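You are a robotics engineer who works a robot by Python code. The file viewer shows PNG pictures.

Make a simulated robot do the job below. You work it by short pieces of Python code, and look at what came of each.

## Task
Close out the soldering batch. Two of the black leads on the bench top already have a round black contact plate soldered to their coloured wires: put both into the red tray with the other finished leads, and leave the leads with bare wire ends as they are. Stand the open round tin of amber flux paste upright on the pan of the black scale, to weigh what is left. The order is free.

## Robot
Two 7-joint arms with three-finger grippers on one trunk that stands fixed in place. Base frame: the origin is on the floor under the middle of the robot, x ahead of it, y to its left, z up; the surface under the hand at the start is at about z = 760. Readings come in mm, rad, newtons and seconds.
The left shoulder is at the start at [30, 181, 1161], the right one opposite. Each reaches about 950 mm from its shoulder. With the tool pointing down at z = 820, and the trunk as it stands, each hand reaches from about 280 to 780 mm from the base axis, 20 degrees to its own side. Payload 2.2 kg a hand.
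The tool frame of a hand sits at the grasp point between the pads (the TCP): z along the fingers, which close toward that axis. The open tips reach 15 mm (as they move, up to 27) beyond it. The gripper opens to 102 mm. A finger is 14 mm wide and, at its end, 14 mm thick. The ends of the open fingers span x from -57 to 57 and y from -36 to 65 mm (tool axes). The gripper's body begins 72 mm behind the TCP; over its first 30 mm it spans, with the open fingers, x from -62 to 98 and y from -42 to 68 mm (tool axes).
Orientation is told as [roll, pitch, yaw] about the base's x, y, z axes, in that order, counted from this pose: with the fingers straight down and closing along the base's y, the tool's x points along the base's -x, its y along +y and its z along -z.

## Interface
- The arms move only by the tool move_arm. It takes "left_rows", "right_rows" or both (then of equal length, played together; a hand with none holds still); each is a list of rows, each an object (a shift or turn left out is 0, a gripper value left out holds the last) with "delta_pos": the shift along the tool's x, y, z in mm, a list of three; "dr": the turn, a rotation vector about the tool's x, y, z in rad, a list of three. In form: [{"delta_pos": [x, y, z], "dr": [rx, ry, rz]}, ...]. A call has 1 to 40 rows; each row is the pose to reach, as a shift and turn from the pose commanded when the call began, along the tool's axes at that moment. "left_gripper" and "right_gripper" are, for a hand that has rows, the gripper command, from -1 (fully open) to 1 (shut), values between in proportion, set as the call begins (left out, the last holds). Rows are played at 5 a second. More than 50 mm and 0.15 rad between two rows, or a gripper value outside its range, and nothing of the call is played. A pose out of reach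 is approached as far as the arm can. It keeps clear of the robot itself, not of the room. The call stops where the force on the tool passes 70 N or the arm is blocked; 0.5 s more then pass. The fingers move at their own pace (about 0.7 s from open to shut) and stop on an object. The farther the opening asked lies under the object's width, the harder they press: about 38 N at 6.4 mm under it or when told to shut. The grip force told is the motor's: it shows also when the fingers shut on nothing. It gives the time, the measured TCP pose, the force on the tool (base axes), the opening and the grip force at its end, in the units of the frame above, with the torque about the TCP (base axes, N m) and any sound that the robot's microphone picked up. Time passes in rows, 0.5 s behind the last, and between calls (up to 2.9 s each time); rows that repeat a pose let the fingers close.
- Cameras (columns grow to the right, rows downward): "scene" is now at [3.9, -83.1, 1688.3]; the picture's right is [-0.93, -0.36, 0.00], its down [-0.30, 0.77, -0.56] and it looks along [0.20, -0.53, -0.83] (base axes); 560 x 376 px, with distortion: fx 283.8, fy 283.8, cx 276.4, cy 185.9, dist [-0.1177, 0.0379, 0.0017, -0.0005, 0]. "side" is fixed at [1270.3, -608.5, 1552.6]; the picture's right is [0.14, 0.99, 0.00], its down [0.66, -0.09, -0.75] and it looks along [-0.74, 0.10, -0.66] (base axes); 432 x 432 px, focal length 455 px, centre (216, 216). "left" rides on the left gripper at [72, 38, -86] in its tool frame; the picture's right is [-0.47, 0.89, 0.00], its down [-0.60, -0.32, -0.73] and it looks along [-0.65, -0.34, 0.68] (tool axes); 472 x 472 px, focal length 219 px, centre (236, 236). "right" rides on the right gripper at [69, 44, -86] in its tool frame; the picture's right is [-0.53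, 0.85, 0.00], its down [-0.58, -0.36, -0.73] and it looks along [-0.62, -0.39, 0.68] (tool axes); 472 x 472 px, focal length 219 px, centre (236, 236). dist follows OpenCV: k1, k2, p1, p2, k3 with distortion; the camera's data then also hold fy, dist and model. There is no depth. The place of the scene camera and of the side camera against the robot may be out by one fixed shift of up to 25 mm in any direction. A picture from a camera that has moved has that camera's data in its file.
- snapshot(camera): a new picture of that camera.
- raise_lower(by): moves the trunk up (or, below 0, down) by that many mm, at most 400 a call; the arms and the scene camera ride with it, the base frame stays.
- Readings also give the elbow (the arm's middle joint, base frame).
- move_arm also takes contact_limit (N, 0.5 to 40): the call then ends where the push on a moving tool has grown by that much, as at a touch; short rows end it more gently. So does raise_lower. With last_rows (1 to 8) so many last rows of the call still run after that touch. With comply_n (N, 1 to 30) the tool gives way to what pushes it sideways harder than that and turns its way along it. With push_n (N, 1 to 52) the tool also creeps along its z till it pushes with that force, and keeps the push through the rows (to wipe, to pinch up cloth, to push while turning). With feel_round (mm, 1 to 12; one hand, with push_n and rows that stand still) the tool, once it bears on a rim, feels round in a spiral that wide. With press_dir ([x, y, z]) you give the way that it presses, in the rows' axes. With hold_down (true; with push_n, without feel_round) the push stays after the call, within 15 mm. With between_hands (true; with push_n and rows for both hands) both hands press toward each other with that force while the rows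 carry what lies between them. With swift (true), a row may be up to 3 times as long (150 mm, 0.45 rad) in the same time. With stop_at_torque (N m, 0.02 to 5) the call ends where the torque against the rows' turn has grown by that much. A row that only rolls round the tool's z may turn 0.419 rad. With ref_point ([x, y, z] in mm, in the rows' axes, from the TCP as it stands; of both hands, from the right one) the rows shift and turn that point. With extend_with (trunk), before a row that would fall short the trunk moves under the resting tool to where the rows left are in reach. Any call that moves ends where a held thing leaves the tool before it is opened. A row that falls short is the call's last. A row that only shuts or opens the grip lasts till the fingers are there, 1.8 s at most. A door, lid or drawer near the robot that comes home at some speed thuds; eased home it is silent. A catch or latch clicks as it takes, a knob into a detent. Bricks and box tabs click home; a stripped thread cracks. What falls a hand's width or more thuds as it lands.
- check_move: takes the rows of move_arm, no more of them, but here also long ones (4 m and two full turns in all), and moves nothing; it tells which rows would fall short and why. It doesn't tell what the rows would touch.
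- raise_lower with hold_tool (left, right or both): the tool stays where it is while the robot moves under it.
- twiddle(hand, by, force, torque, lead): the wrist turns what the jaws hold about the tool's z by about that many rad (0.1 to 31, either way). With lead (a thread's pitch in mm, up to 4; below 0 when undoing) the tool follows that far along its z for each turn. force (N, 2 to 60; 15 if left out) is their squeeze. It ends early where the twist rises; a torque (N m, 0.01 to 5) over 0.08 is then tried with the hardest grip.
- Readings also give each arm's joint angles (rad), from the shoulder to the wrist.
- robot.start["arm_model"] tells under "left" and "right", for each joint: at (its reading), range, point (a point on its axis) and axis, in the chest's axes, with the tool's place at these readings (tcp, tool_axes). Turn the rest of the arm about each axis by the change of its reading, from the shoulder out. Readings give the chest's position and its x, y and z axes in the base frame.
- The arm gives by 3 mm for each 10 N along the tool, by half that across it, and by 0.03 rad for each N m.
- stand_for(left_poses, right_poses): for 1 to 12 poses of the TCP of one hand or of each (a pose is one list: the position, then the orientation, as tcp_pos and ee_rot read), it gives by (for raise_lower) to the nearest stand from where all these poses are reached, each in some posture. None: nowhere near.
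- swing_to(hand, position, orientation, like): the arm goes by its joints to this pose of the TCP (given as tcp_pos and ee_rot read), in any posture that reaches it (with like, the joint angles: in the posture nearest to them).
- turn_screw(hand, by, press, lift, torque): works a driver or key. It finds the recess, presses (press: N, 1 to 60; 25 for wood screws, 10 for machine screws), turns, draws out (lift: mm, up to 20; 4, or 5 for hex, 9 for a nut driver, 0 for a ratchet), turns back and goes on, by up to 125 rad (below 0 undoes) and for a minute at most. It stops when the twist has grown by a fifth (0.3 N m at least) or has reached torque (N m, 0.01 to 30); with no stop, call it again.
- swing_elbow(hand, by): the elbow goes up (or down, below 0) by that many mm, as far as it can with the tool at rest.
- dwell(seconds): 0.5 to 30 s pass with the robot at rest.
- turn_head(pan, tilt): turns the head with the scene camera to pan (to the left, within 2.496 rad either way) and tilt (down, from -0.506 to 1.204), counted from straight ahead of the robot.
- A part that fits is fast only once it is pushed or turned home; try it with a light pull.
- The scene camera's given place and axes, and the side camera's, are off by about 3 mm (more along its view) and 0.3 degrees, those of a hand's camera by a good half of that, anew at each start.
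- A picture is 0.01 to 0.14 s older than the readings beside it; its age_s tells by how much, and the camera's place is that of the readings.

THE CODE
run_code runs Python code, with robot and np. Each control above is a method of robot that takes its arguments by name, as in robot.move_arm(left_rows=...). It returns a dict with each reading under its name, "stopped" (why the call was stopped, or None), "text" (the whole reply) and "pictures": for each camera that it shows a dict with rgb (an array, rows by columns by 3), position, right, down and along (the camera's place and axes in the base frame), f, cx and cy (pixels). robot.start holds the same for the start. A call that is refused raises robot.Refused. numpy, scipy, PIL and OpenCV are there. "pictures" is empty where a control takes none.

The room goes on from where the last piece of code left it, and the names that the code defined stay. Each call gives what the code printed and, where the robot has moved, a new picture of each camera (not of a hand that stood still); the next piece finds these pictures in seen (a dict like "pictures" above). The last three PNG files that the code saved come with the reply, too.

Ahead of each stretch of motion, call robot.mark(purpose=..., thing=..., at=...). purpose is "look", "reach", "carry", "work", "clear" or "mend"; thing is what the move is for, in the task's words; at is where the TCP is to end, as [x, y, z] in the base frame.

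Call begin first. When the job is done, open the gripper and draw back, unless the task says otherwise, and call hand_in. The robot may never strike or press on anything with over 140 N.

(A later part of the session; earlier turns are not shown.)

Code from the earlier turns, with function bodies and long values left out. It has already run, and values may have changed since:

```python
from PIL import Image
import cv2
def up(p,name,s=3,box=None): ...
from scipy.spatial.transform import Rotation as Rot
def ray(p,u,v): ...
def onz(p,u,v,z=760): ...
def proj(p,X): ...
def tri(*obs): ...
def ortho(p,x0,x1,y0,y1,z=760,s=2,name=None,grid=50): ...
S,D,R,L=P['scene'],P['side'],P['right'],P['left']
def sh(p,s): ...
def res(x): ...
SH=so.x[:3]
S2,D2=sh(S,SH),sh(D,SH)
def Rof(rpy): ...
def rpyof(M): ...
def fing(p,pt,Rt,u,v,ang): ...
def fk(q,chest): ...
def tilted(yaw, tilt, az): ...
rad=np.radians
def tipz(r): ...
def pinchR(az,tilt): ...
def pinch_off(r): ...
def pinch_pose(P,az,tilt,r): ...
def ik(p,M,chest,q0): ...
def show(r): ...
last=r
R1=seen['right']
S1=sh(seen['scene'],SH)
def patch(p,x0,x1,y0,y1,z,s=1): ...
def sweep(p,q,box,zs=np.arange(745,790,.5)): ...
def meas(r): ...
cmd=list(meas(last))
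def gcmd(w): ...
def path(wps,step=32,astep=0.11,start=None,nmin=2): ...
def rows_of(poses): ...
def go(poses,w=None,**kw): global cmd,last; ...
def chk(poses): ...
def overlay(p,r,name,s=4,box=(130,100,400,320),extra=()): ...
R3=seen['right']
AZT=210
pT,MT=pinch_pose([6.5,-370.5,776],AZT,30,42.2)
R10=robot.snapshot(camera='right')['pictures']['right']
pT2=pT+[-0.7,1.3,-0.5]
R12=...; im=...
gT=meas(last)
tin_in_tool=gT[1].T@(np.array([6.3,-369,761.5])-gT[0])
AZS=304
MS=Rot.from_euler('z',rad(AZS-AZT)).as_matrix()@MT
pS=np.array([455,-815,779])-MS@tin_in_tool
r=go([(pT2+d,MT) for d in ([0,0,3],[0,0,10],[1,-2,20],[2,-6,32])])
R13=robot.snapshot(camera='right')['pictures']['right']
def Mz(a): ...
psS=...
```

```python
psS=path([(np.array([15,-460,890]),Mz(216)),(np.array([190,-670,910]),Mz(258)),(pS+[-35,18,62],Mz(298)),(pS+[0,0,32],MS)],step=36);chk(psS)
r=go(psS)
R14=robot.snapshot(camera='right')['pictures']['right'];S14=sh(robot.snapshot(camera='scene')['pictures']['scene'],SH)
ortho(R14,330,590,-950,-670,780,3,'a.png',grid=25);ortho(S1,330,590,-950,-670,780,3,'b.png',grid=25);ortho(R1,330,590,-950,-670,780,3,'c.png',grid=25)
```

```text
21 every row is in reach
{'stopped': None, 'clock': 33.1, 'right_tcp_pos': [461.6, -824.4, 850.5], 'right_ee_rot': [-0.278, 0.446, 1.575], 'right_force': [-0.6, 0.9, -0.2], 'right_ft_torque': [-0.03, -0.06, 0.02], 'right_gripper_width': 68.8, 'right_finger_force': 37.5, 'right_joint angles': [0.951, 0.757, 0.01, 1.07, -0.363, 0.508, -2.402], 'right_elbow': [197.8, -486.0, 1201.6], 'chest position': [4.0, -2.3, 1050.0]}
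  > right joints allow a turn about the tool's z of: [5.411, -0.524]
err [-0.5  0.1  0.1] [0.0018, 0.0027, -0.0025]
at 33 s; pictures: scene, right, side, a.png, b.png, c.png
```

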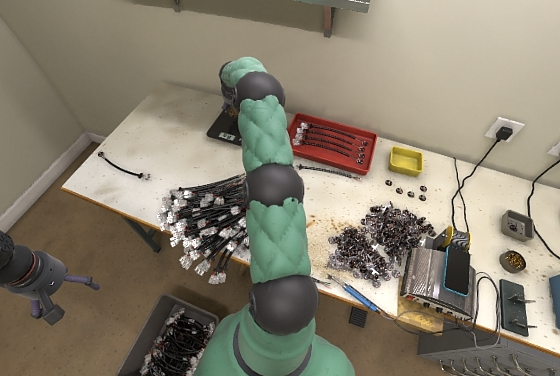

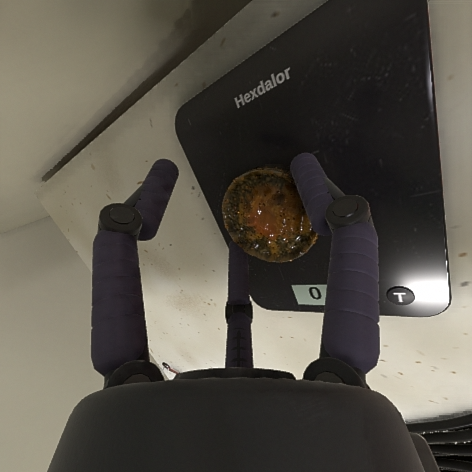

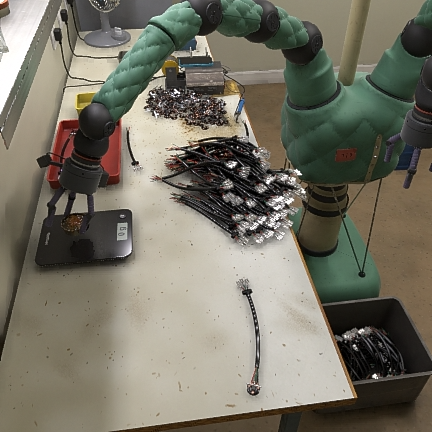

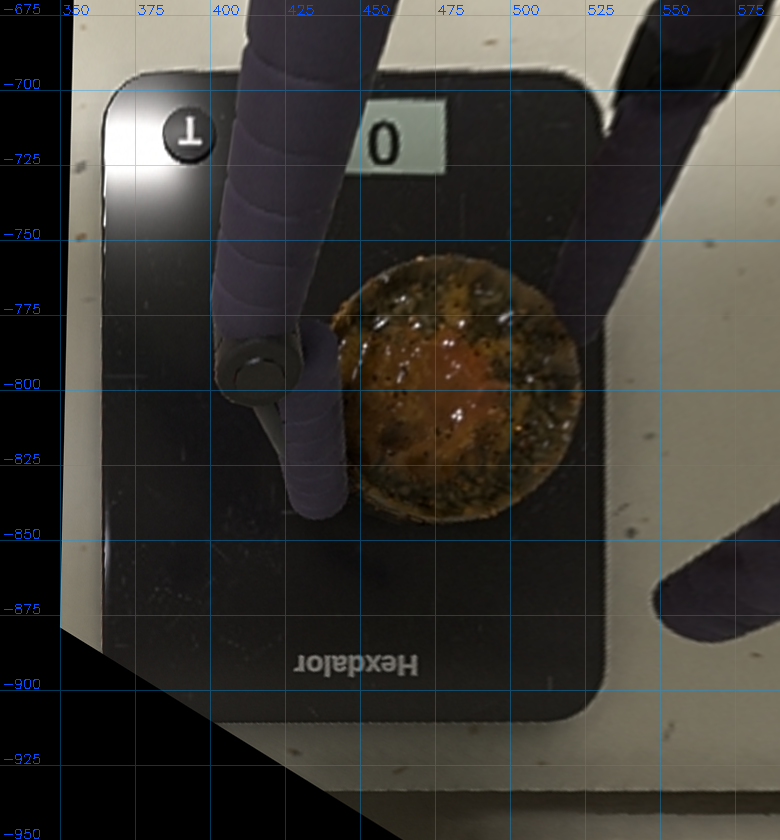

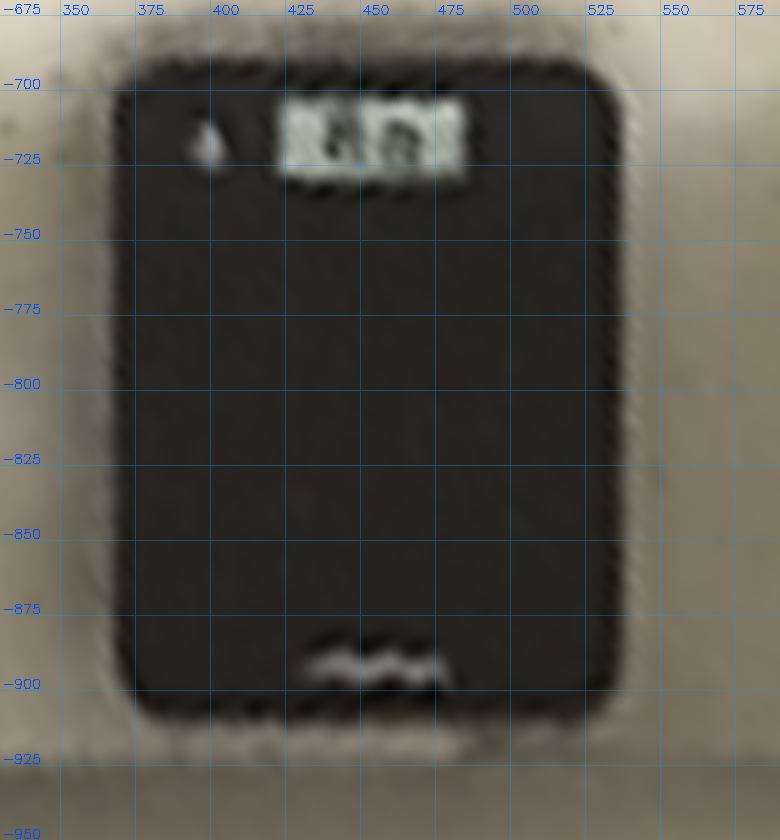

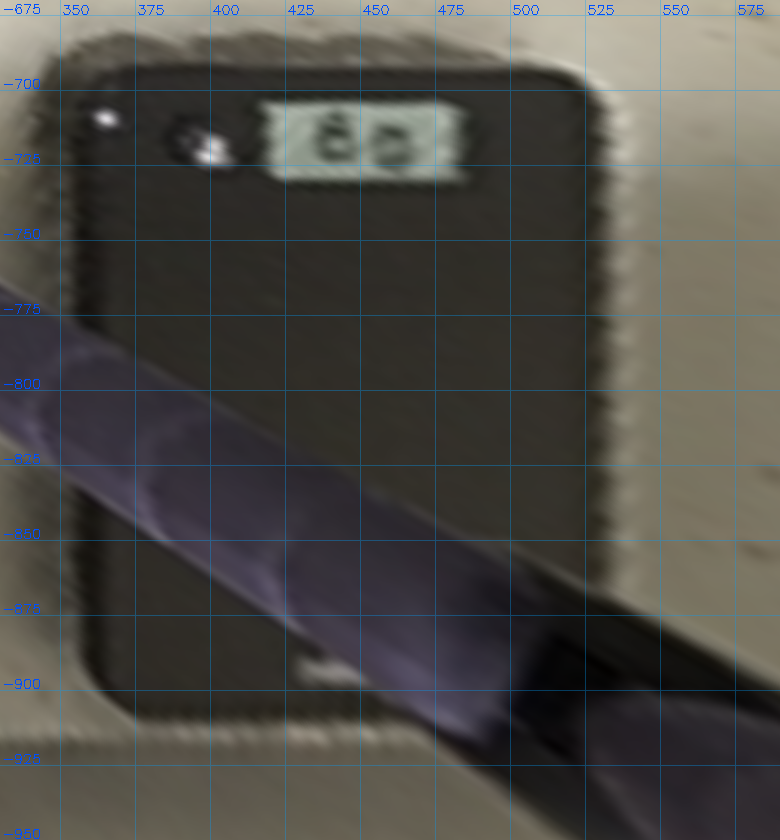

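```python
pS2=pS+[-6,3,0]
ps=[(pS+np.array([-6,3,0])*min(1,(32-d)/20)+[0,0,d],MS) for d in (27,22,17,12,8,5.5,4,3,2,1,0,-1,-2,-3,-4,-5)]
r=go(ps,contact_limit=2.5)
```

```text
{'stopped': "stopped in row 15 (right hand): the force on the tool changed by as much as was asked; the commanded pose now lies on the row's line, as far along as the tool got", 'clock': 36.6, 'right_tcp_pos': [456.0, -823.6, 817.9], 'right_ee_rot': [-0.278, 0.446, 1.575], 'right_force': [0.0, -0.5, 0.7], 'right_ft_torque': [0.0, -0.01, 0.03], 'right_gripper_width': 68.8, 'right_finger_force': 36.6, 'right_joint angles': [0.967, 0.784, 0.037, 1.073, -0.379, 0.45, -2.386], 'right_elbow': [199.1, -491.5, 1186.3], 'chest position': [4.0, -2.2, 1050.0]}
  > right joints allow a turn about the tool's z of: [5.411, -0.524]
  > stopped in row 15 (right hand): the force on the tool changed by as much as was asked; the commanded pose now lies on the row's line, as far along as the tool got
err [-0.1 -2.1  4.5] [0.0018, 0.0027, -0.0025]
at 37 s; pictures: scene, right, side
```

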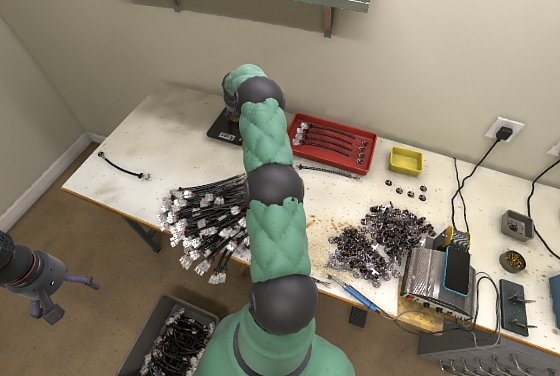

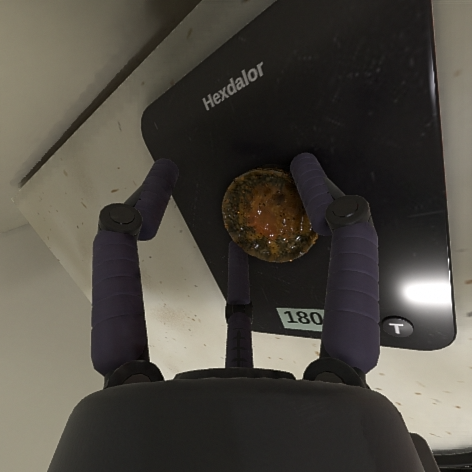

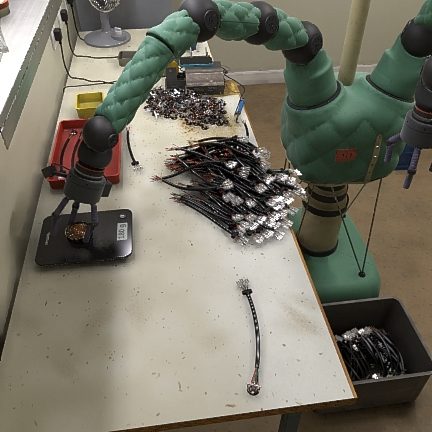

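```python
p0,M=cmd[0].copy(),cmd[1]
robot.mark(purpose='clear',thing='tin of flux paste on the scale',at=(p0+[0,10,55]).tolist())
r=go([(p0,M)],w=88)
r=go([(p0+d,M) for d in ([0,0,7],[-1,2,22],[-1,4,40],[0,10,55])])
S15=sh(robot.snapshot(camera='scene')['pictures']['scene'],SH);D15=sh(robot.snapshot(camera='side')['pictures']['side'],SH)
a=ortho(S15,580,940,-540,-400,766,3,grid=25);b=ortho(D15,580,940,-540,-400,766,3,grid=25)
Image.fromarray(np.vstack([a,b])).save('a.png')
```

```text
{'stopped': None, 'clock': 38.2, 'right_tcp_pos': [455.2, -822.8, 818.9], 'right_ee_rot': [-0.278, 0.445, 1.575], 'right_force': [0.5, 0.2, -0.4], 'right_mean force': [-0.08, -0.04, 0.12], 'right_ft_torque': [0.0, 0.0, 0.01], 'right_gripper_width': 86.7, 'right_finger_force': 0.0, 'right_joint angles': [0.967, 0.778, 0.038, 1.08, -0.38, 0.45, -2.384], 'right_elbow': [194.8, -489.5, 1185.3], 'chest position': [4.1, -2.3, 1050.0]}
  > right joints allow a turn about the tool's z of: [5.411, -0.524]
err [-0.8  0.8  1. ] [0.001, 0.0, 0.0]
{'stopped': None, 'clock': 39.5, 'right_tcp_pos': [454.0, -811.9, 873.5], 'right_ee_rot': [-0.278, 0.445, 1.575], 'right_force': [0.4, -0.5, 0.1], 'right_ft_torque': [0.0, 0.02, -0.02], 'right_gripper_width': 86.7, 'right_finger_force': 0.0, 'right_joint angles': [0.942, 0.675, 0.031, 1.141, -0.38, 0.506, -2.375], 'right_elbow': [187.2, -475.5, 1221.3], 'chest position': [4.0, -2.1, 1050.0]}
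  > right joints allow a turn about the tool's z of: [5.411, -0.524]
err [-2.   1.7  0.6] [0.001, 0.0, 0.0]
at 40 s; pictures: scene, right, side, a.png
```

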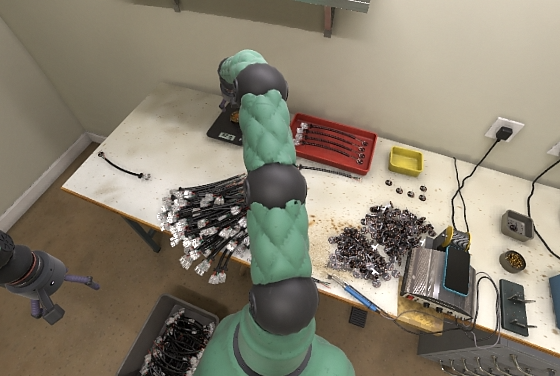

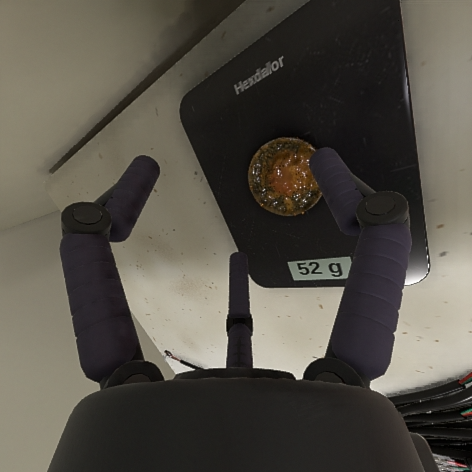

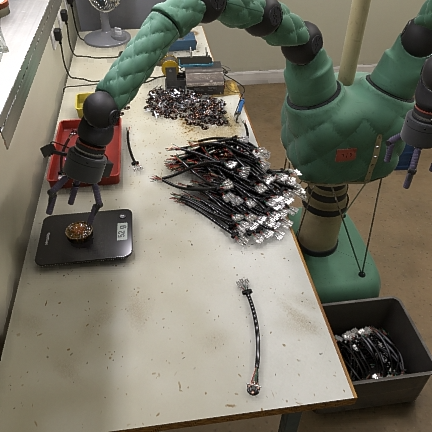

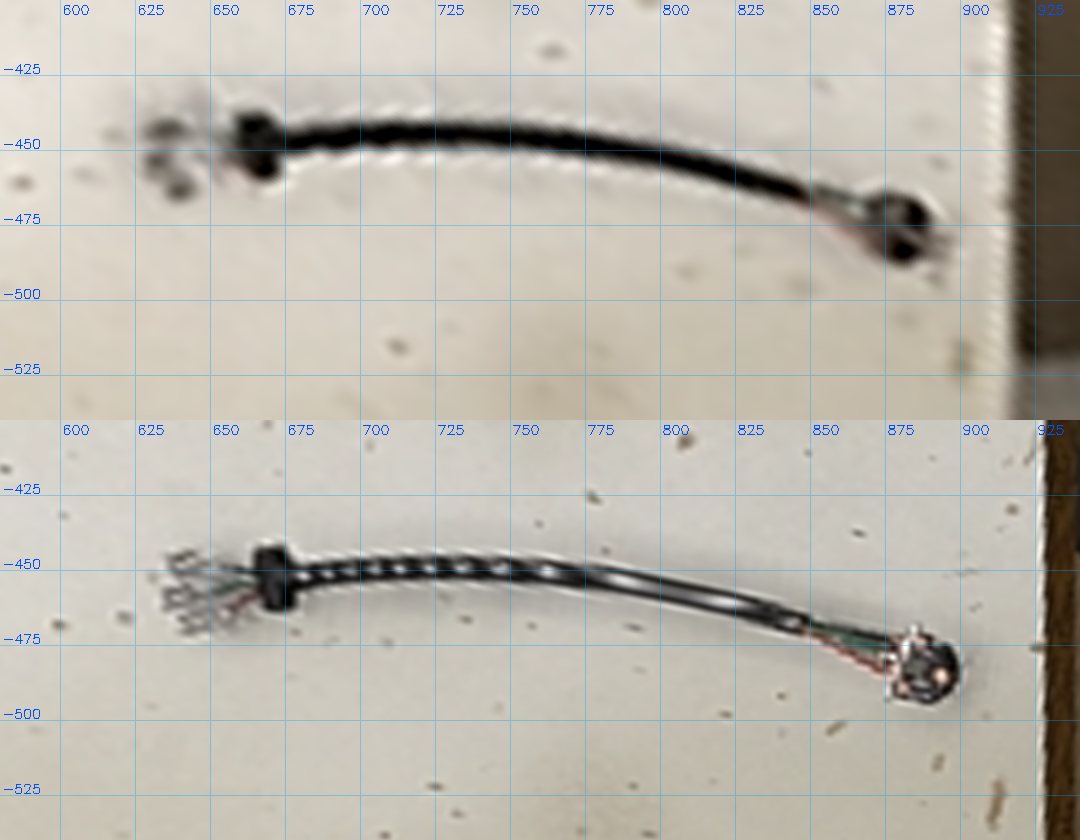

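```python
AZB=-4.7
pB,MB=pinch_pose([761,-449,768],AZB,30,12.7)
robot.mark(purpose='reach',thing='finished black lead at the end of the bench',at=(pB+[0,0,4]).tolist())
ps=path([(np.array([630,-650,880]),pinchR(-30,30)),(pB+[0,0,40],MB)],step=40);c=chk(ps+[(pB,MB)])
if 'every row' in c['text']:
    r=go(ps,w=30)
    R16=robot.snapshot(camera='right')['pictures']['right']
    overlay(R16,last,'b.png')
    ortho(R16,600,920,-530,-390,767,4,'a.png',grid=25)
```

```text
15 every row is in reach
{'stopped': None, 'clock': 42.9, 'right_tcp_pos': [756.4, -446.3, 828.1], 'right_ee_rot': [-0.286, 0.452, 2.472], 'right_force': [-0.4, 0.1, -0.6], 'right_ft_torque': [-0.05, -0.02, 0.01], 'right_gripper_width': 28.0, 'right_finger_force': 0.0, 'right_joint angles': [0.386, 0.927, 0.073, 1.014, -0.253, 0.501, -2.834], 'right_elbow': [334.9, -360.8, 1180.7], 'chest position': [3.5, -2.5, 1050.0]}
  > right joints allow a turn about the tool's z of: [5.76, -0.175]
err [-0.5  2.4  0.2] [0.0009, -0.006, 0.0026]
-30 tip centre [ 788.1 -448.8  815.4]
90 tip centre [ 759.5 -464.8  799.5]
210 tip centre [ 762.4 -428.5  799.5]
at 43 s; pictures: scene, right, side, b.png, a.png
```

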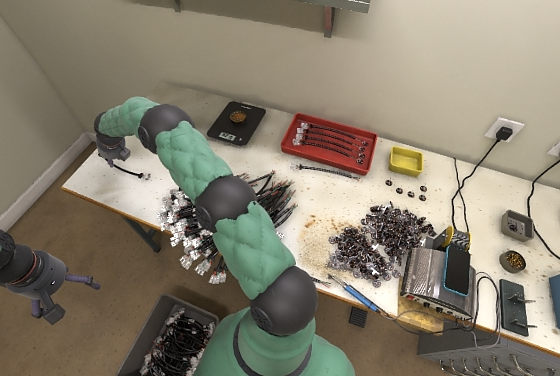

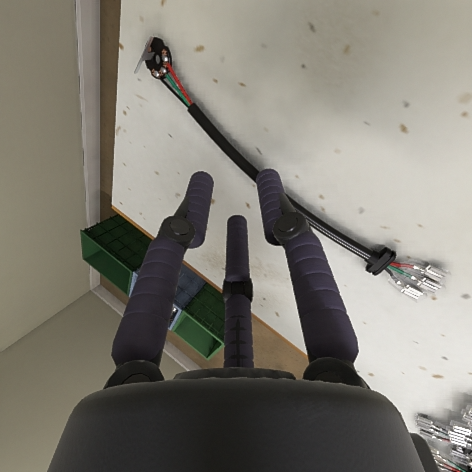

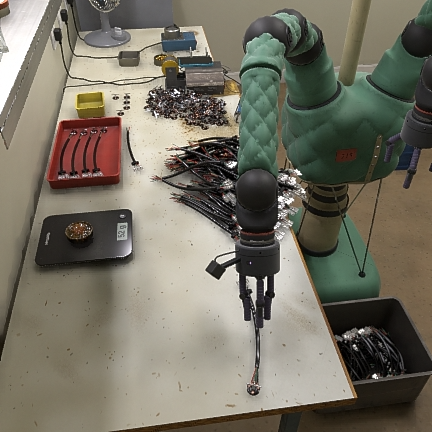

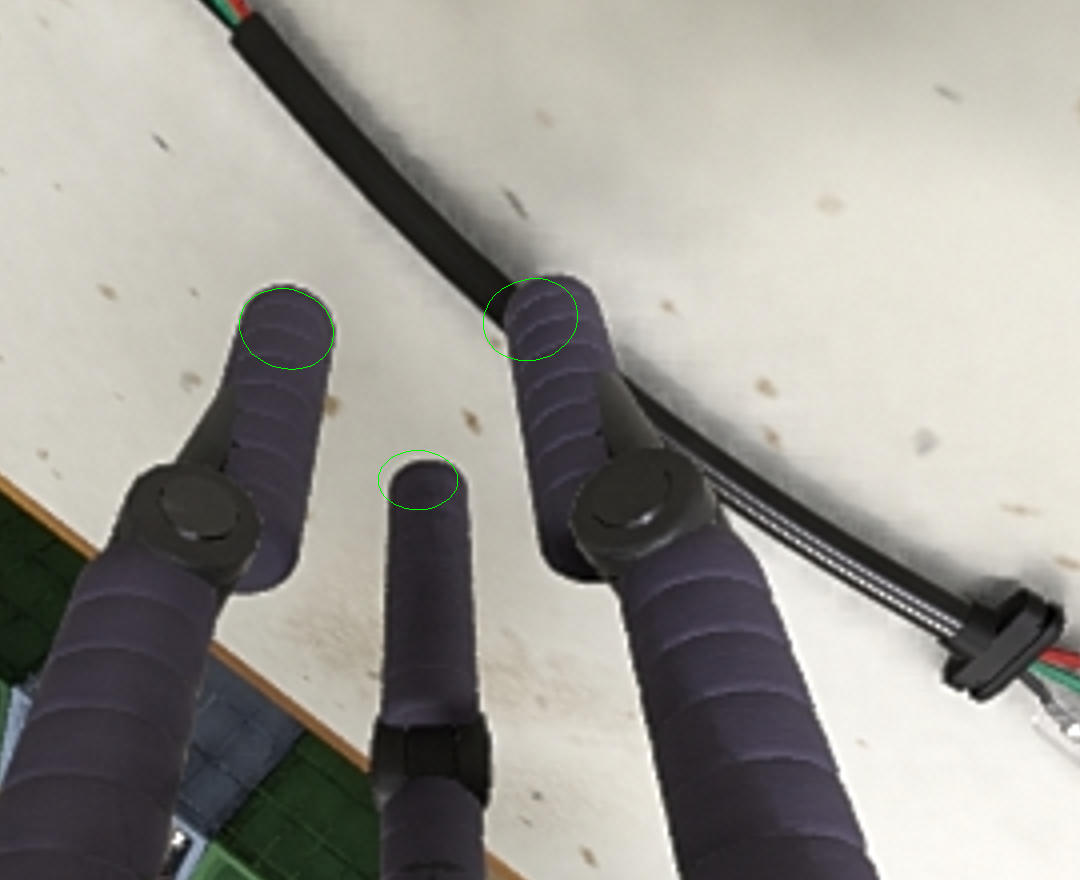

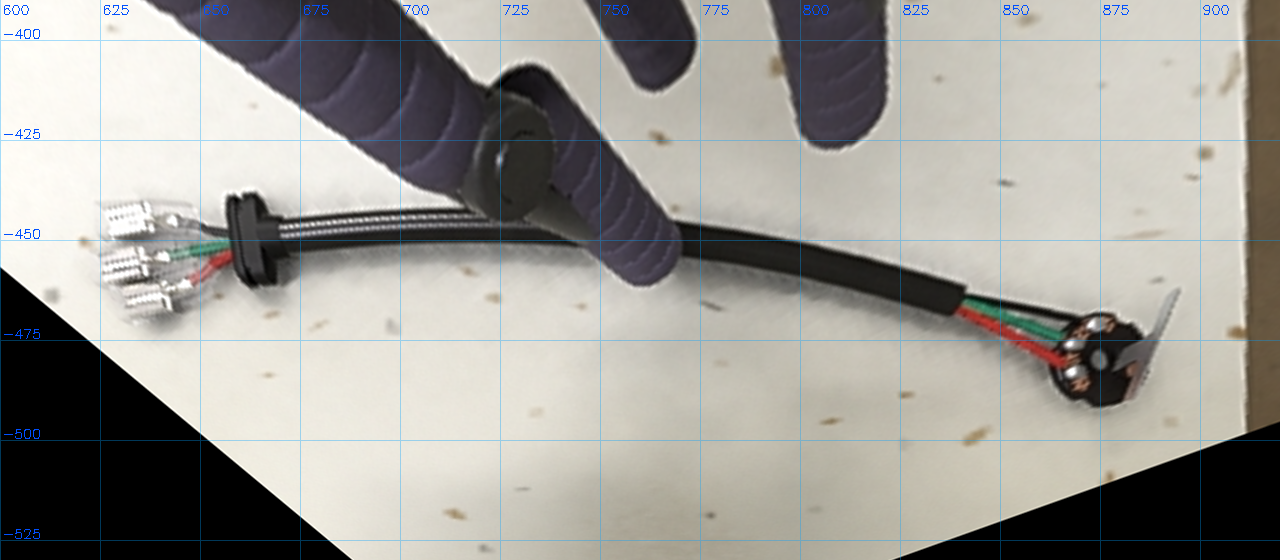

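```python
p0=cmd[0].copy()
ps=[(p0+np.array([-1.5,0.3,0])*min(1,d/25)+[0,0,-d],MB) for d in (5,10,15,20,25,29,31.5,33,34,35,36,37,38,39,40)]
r=go(ps,contact_limit=2.5)
R17=robot.snapshot(camera='right')['pictures']['right']
Image.fromarray(np.hstack([cv2.resize(p['rgb'][0:340,70:472],None,fx=2,fy=2,interpolation=cv2.INTER_CUBIC) for p in (R3,R17)])).save('a.png')
```

```text
{'stopped': "stopped in row 14 (right hand): the force on the tool changed by as much as was asked; the commanded pose now lies on the row's line, as far along as the tool got", 'clock': 46.3, 'right_tcp_pos': [754.5, -446.9, 793.4], 'right_ee_rot': [-0.284, 0.448, 2.471], 'right_force': [0.9, 1.3, 1.4], 'right_ft_torque': [0.01, -0.05, 0.01], 'right_gripper_width': 28.0, 'right_finger_force': 0.0, 'right_joint angles': [0.405, 0.97, 0.093, 1.0, -0.251, 0.45, -2.847], 'right_elbow': [339.4, -361.6, 1160.0], 'chest position': [3.5, -2.3, 1050.0]}
  > right joints allow a turn about the tool's z of: [5.76, -0.175]
  > stopped in row 14 (right hand): the force on the tool changed by as much as was asked; the commanded pose now lies on the row's line, as far along as the tool got
err [-0.9  1.5  5.5] [0.002, -0.0018, 0.0007]
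at 46 s; pictures: scene, right, side, a.png
```

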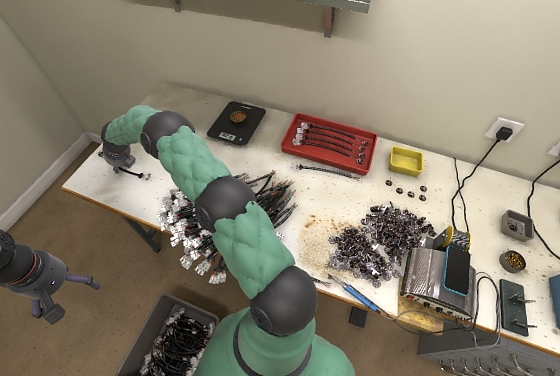

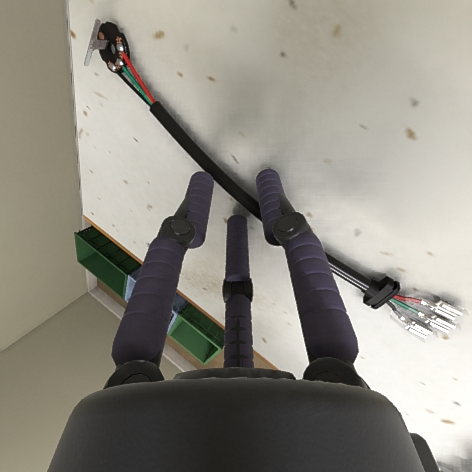

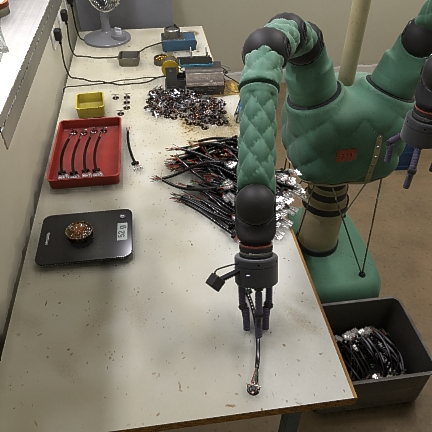

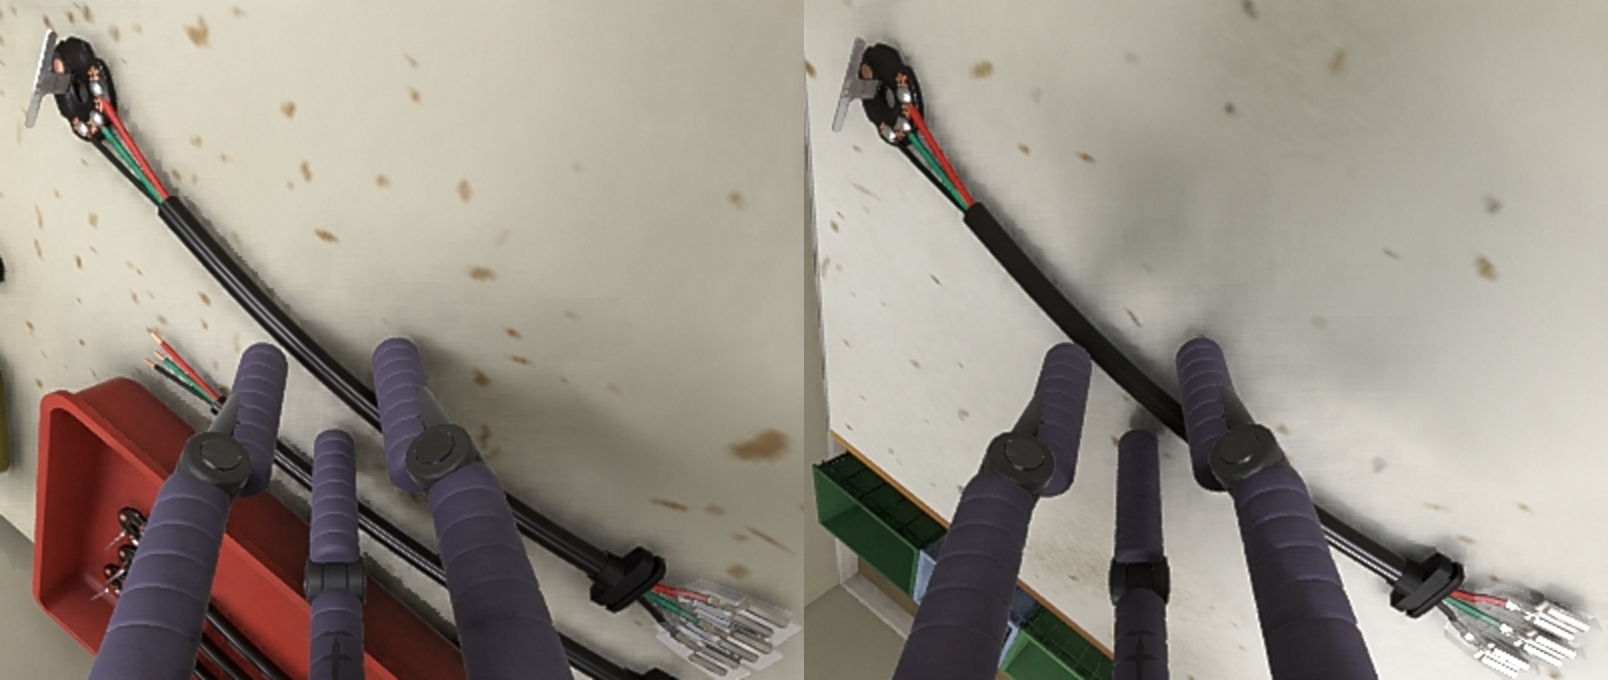

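```python
p0=cmd[0].copy();M0=cmd[1]
r=go([(p0+[0,0,-d],M0) for d in (0.3,0.9,1.3,1.3)],w=4)
if 6<r['right_gripper_width']<11 and r['right_finger_force']>12:
    gB=cmd[0].copy()
    tB=np.array([82,-770,795.6])
    robot.mark(purpose='carry',thing='second finished black lead to the red tray',at=tB.tolist())
    r=go(path([(gB+[-1,0,25],M0),(gB+[-12,-15,65],M0)],step=22))
Sx=sh(robot.start['pictures']['scene'],SH)
for nm,(a,b) in dict(t1=((718,680),(692,492)),t2=((672,651),(682,551)),t3=((640,648),(700,598))).items():
    print(nm,tri((Sx,a[0]/3,a[1]/3),(D2,b[0]/3,b[1]/3)))
```

```text
{'stopped': None, 'clock': 48.0, 'right_tcp_pos': [754.3, -446.7, 792.1], 'right_ee_rot': [-0.281, 0.453, 2.471], 'right_force': [-0.1, 0.4, 0.9], 'right_ft_torque': [0.02, 0.02, 0.01], 'right_gripper_width': 8.1, 'right_finger_force': 23.2, 'right_joint angles': [0.401, 0.97, 0.094, 1.0, -0.267, 0.447, -2.833], 'right_elbow': [336.7, -361.8, 1160.4], 'chest position': [3.5, -2.5, 1050.0]}
  > right joints allow a turn about the tool's z of: [5.76, -0.175]
err [-0.2  0.2  0. ] [-0.0052, -0.0022, -0.0013]
{'stopped': None, 'clock': 49.6, 'right_tcp_pos': [741.6, -460.5, 856.8], 'right_ee_rot': [-0.281, 0.453, 2.471], 'right_force': [-0.5, -0.1, -0.2], 'right_ft_torque': [0.01, 0.01, -0.01], 'right_gripper_width': 8.1, 'right_finger_force': 22.7, 'right_joint angles': [0.398, 0.848, 0.08, 1.066, -0.237, 0.517, -2.862], 'right_elbow': [316.7, -364.2, 1201.1], 'chest position': [3.5, -2.5, 1050.0]}
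  > right joints allow a turn about the tool's z of: [5.76, 0.0]
err [-0.9  1.4 -0.3] [-0.0052, -0.0022, -0.0013]
t1 (array([ 271. , -423.3,  815.5]), [0.9, 0.9])
t2 (array([ 339.8, -442.9,  802.6]), [1.1, 1.1])
t3 (array([ 384. , -436.8,  786. ]), [1.8, 1.8])
at 50 s; pictures: scene, right, side
```

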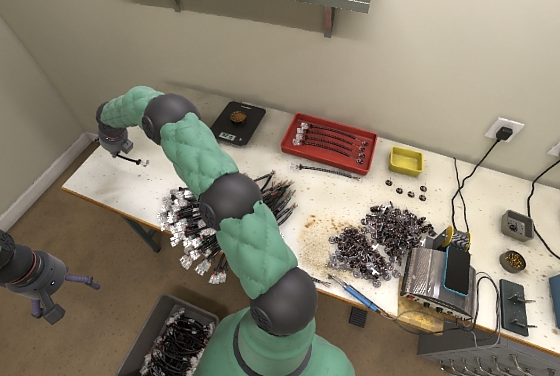

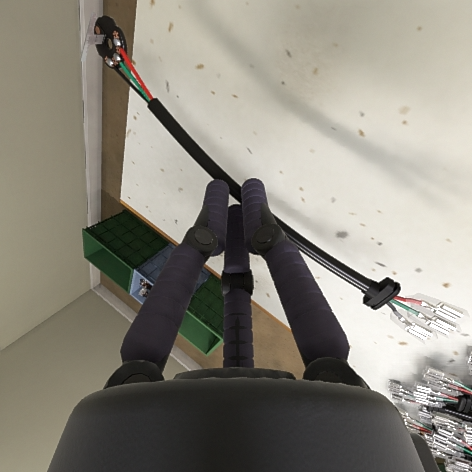

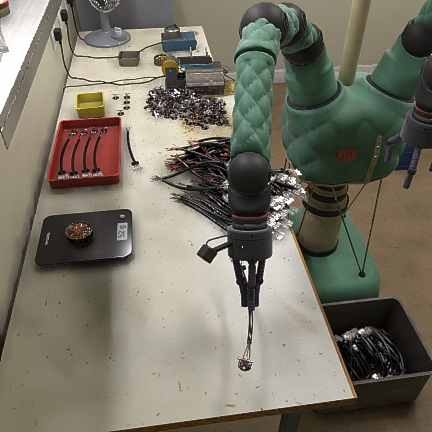

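```python
ps=path([(np.array([610,-580,895]),pinchR(-45,30)),(np.array([390,-690,905]),pinchR(-105,30)),(np.array([160,-762,880]),pinchR(-167,30)),(tB+[0,0,48],pinchR(-180,30))],step=40,astep=0.125)
c=chk(ps)
if 'every row' in c['text']:
    r=go(ps)
    R18=robot.snapshot(camera='right')['pictures']['right']
    zl=last['right_tcp_pos'][2]-25.5
    Image.fromarray(np.vstack([ortho(R18,-120,280,-850,-700,z,3,grid=25) for z in (zl,794,770)])).save('a.png')
```

```text
27 every row is in reach
{'stopped': None, 'clock': 55.6, 'right_tcp_pos': [81.7, -770.0, 844.8], 'right_ee_rot': [-0.291, 0.443, -0.588], 'right_force': [-0.1, 0.6, 0.8], 'right_ft_torque': [-0.01, 0.0, 0.06], 'right_gripper_width': 8.1, 'right_finger_force': 22.6, 'right_joint angles': [1.281, 0.433, 0.342, 1.143, -0.672, 1.14, -0.4], 'right_elbow': [98.9, -492.6, 1234.8], 'chest position': [2.7, -3.9, 1049.2]}
  > right joints allow a turn about the tool's z of: [3.491, -2.618]
err [-0.3  0.   1.2] [-0.0102, 0.001, 0.0043]
at 56 s; pictures: scene, right, side, a.png
```

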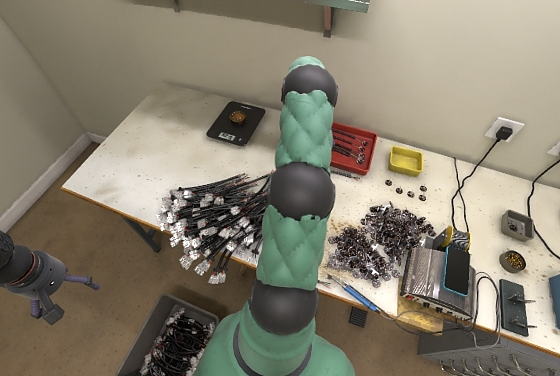

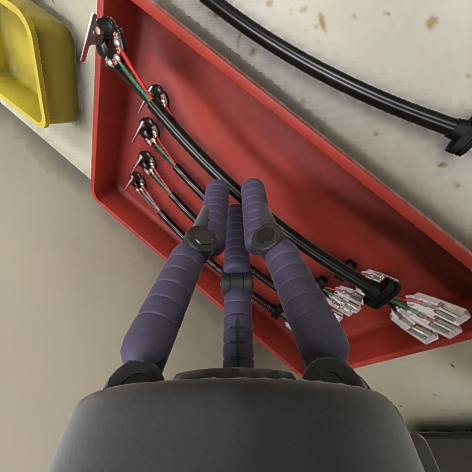

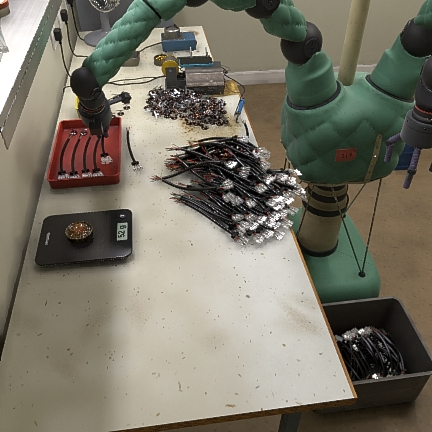

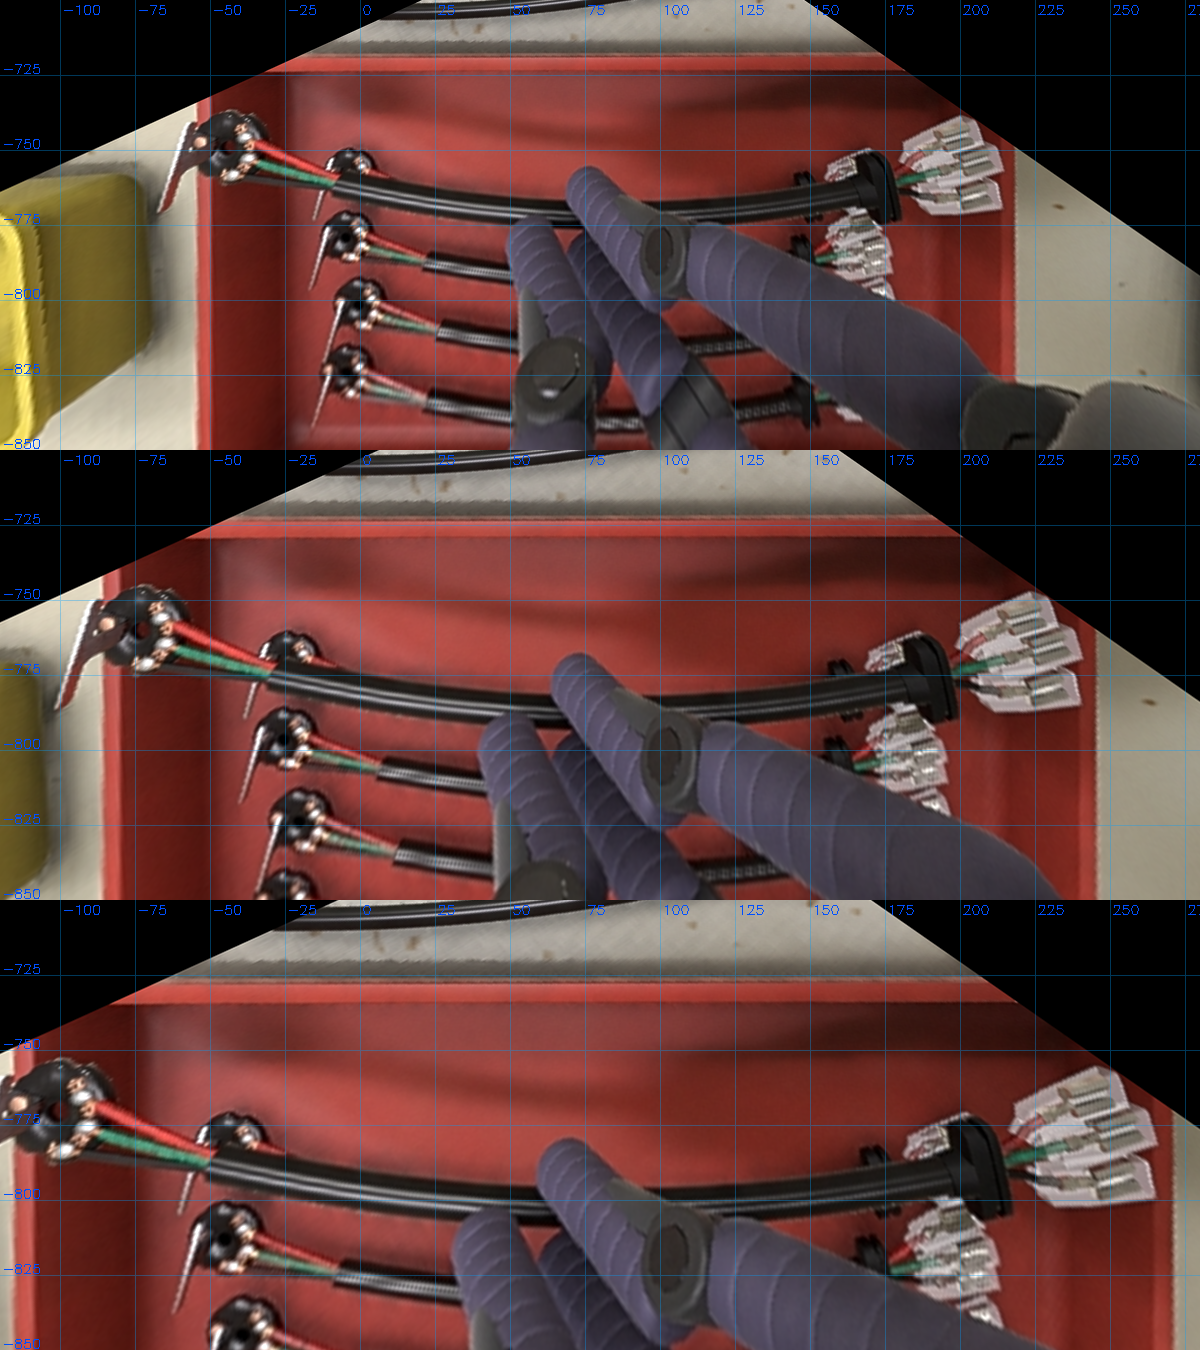

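```python
M=cmd[1]
r=go([(tB+[0,0,d],M) for d in (42,32,20,12,8)])
if not r['stopped']:
    r=go([(tB+[0,0,d],M) for d in (5,3,2,1,0,-1,-2,-3)],contact_limit=2.5)
```

```text
{'stopped': None, 'clock': 57.0, 'right_tcp_pos': [82.1, -771.3, 803.5], 'right_ee_rot': [-0.288, 0.444, -0.589], 'right_force': [0.3, 0.2, -0.3], 'right_ft_torque': [-0.02, 0.0, -0.03], 'right_gripper_width': 8.1, 'right_finger_force': 23.3, 'right_joint angles': [1.286, 0.497, 0.36, 1.115, -0.691, 1.093, -0.365], 'right_elbow': [102.7, -499.9, 1210.2], 'chest position': [2.7, -4.0, 1049.2]}
  > right joints allow a turn about the tool's z of: [3.491, -2.618]
err [ 0.1 -1.3 -0.1] [-0.0074, 0.0003, 0.002]
{'stopped': "stopped in row 8 (right hand): the force on the tool changed by as much as was asked; the commanded pose now lies on the row's line, as far along as the tool got", 'clock': 59.3, 'right_tcp_pos': [83.3, -771.0, 794.8], 'right_ee_rot': [-0.288, 0.444, -0.589], 'right_force': [0.2, -0.4, 0.5], 'right_ft_torque': [-0.05, 0.03, -0.02], 'right_gripper_width': 8.1, 'right_finger_force': 23.2, 'right_joint angles': [1.288, 0.511, 0.365, 1.11, -0.695, 1.082, -0.356], 'right_elbow': [102.7, -504.5, 1204.3], 'chest position': [2.6, -4.0, 1049.1]}
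  > right joints allow a turn about the tool's z of: [3.491, -2.618]
  > stopped in row 8 (right hand): the force on the tool changed by as much as was asked; the commanded pose now lies on the row's line, as far along as the tool got
err [ 1.3 -1.   2.2] [-0.0074, 0.0003, 0.002]
at 59 s; pictures: scene, right, side
```

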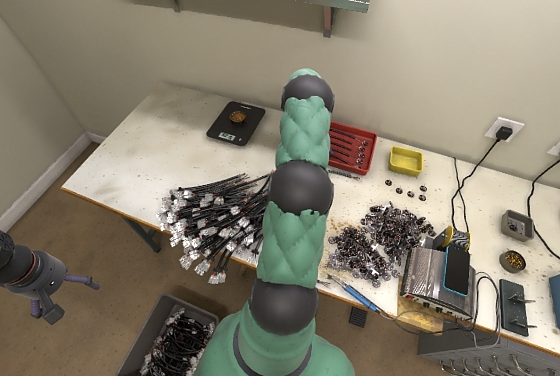

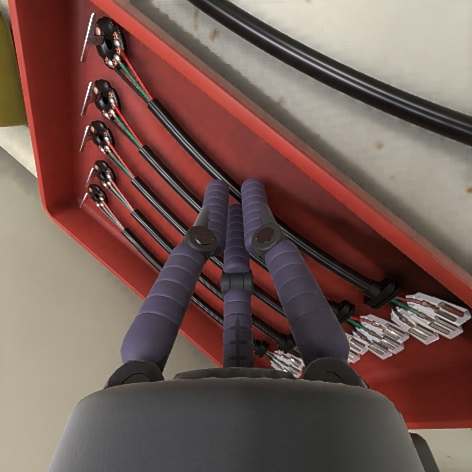

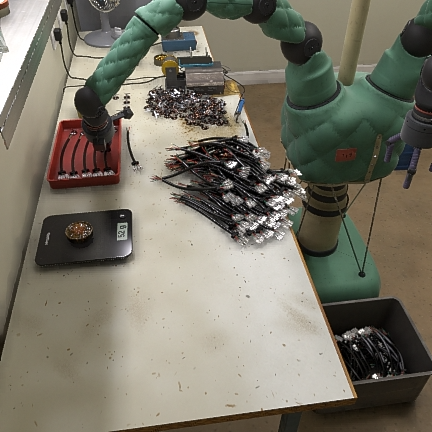

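```python
p0,M=cmd[0].copy(),cmd[1]
end=np.array([75,-660,960.])
robot.mark(purpose='clear',thing='second finished black lead in the red tray',at=end.tolist())
r=go([(p0+[0,0,d],M) for d in (0.7,1.8,3,8,25,50)]+[(p0+[0,12,75],M)],w=22)
r=go(path([(end,M)],step=40),w=101)
F={k:robot.snapshot(camera=k)['pictures'][k] for k in ('scene','side','right')}
Image.fromarray(np.hstack([cv2.resize(p['rgb'][60:290,20:320],None,fx=3,fy=3,interpolation=cv2.INTER_CUBIC) for p in (D,F['side'])])).save('a.png')
ortho(F['right'],-150,300,-950,-600,768,2.5,'b.png')
```

```text
{'stopped': None, 'clock': 61.8, 'right_tcp_pos': [84.3, -758.9, 868.9], 'right_ee_rot': [-0.291, 0.444, -0.588], 'right_force': [-0.1, -0.6, -0.5], 'right_ft_torque': [-0.03, 0.01, 0.0], 'right_gripper_width': 20.2, 'right_finger_force': 0.1, 'right_joint angles': [1.271, 0.363, 0.346, 1.197, -0.67, 1.155, -0.4], 'right_elbow': [94.0, -475.9, 1254.4], 'chest position': [2.7, -4.0, 1049.1]}
  > right joints allow a turn about the tool's z of: [3.491, -2.618]
err [ 1.   0.1 -0.9] [-0.0023, 0.0015, 0.0023]
{'stopped': None, 'clock': 63.2, 'right_tcp_pos': [73.1, -660.9, 959.8], 'right_ee_rot': [-0.286, 0.446, -0.584], 'right_force': [0.4, 0.3, 0.5], 'right_ft_torque': [-0.01, 0.0, 0.02], 'right_gripper_width': 100.1, 'right_finger_force': 0.1, 'right_joint angles': [1.208, -0.026, 0.401, 1.539, -0.668, 1.185, -0.346], 'right_elbow': [63.6, -386.9, 1347.7], 'chest position': [1.6, -2.4, 1049.2]}
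  > right joints allow a turn about the tool's z of: [3.316, -2.618]
err [-1.9 -0.9 -0.2] [0.0026, 0.0007, 0.0041]
at 63 s; pictures: scene, right, side, a.png, b.png
```

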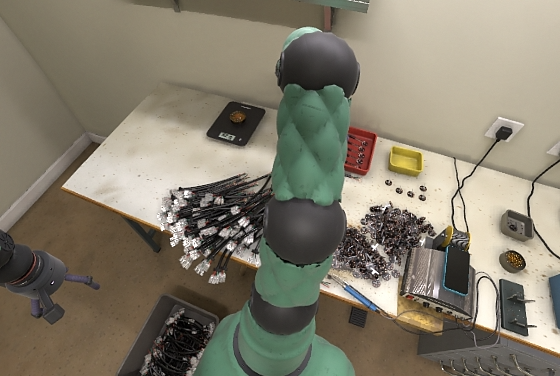

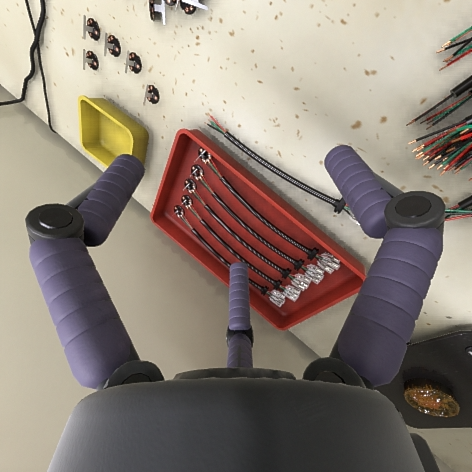

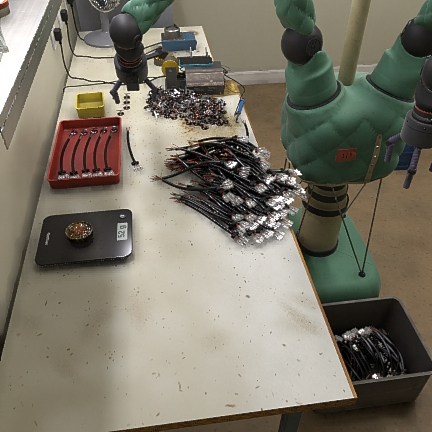

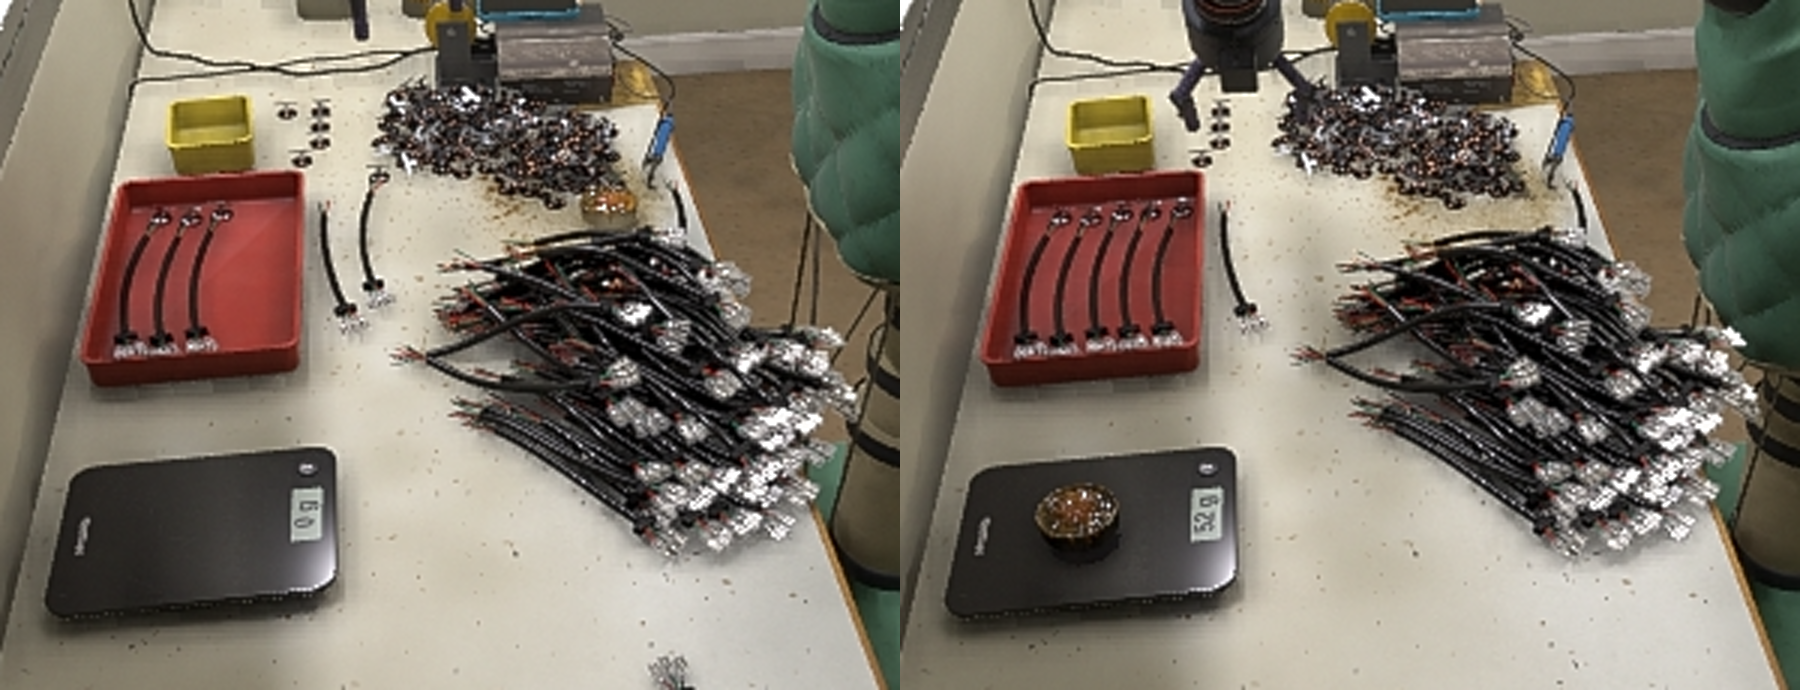

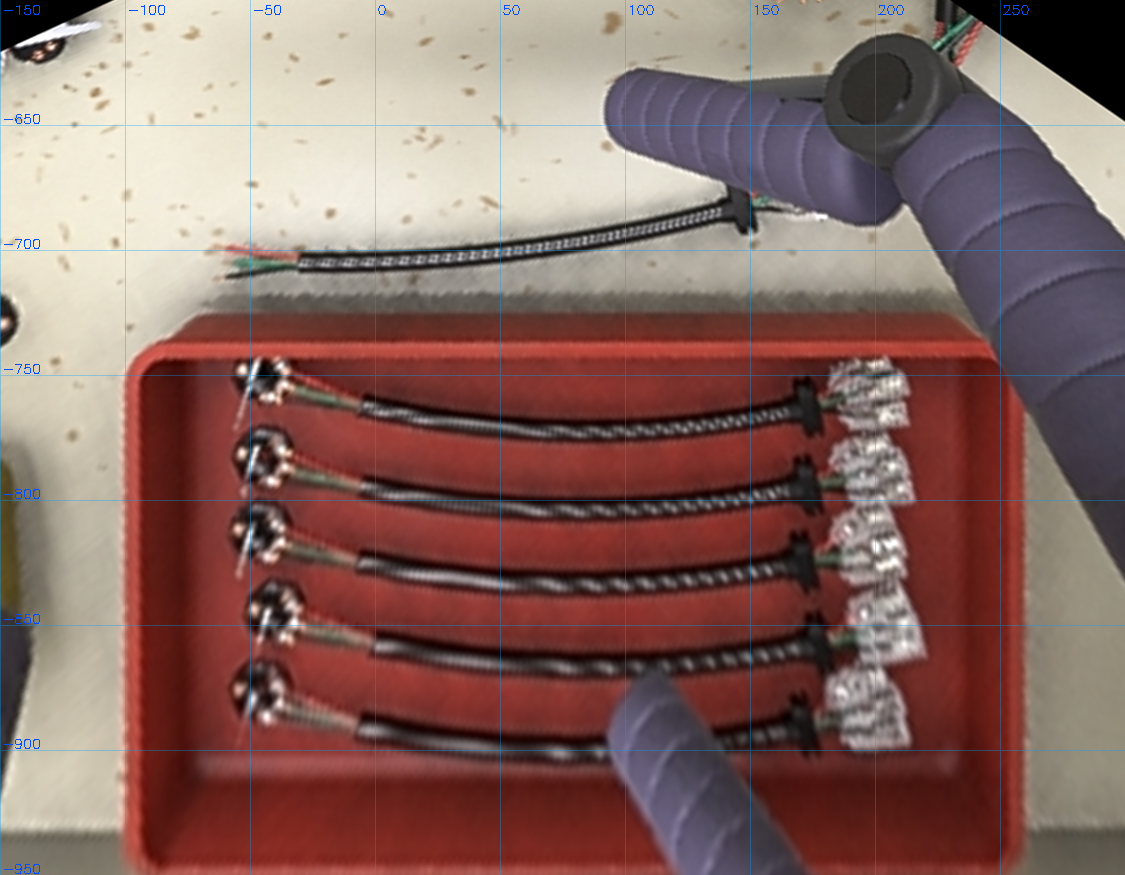

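Request:
hand_in()

```text
Handed in.
```

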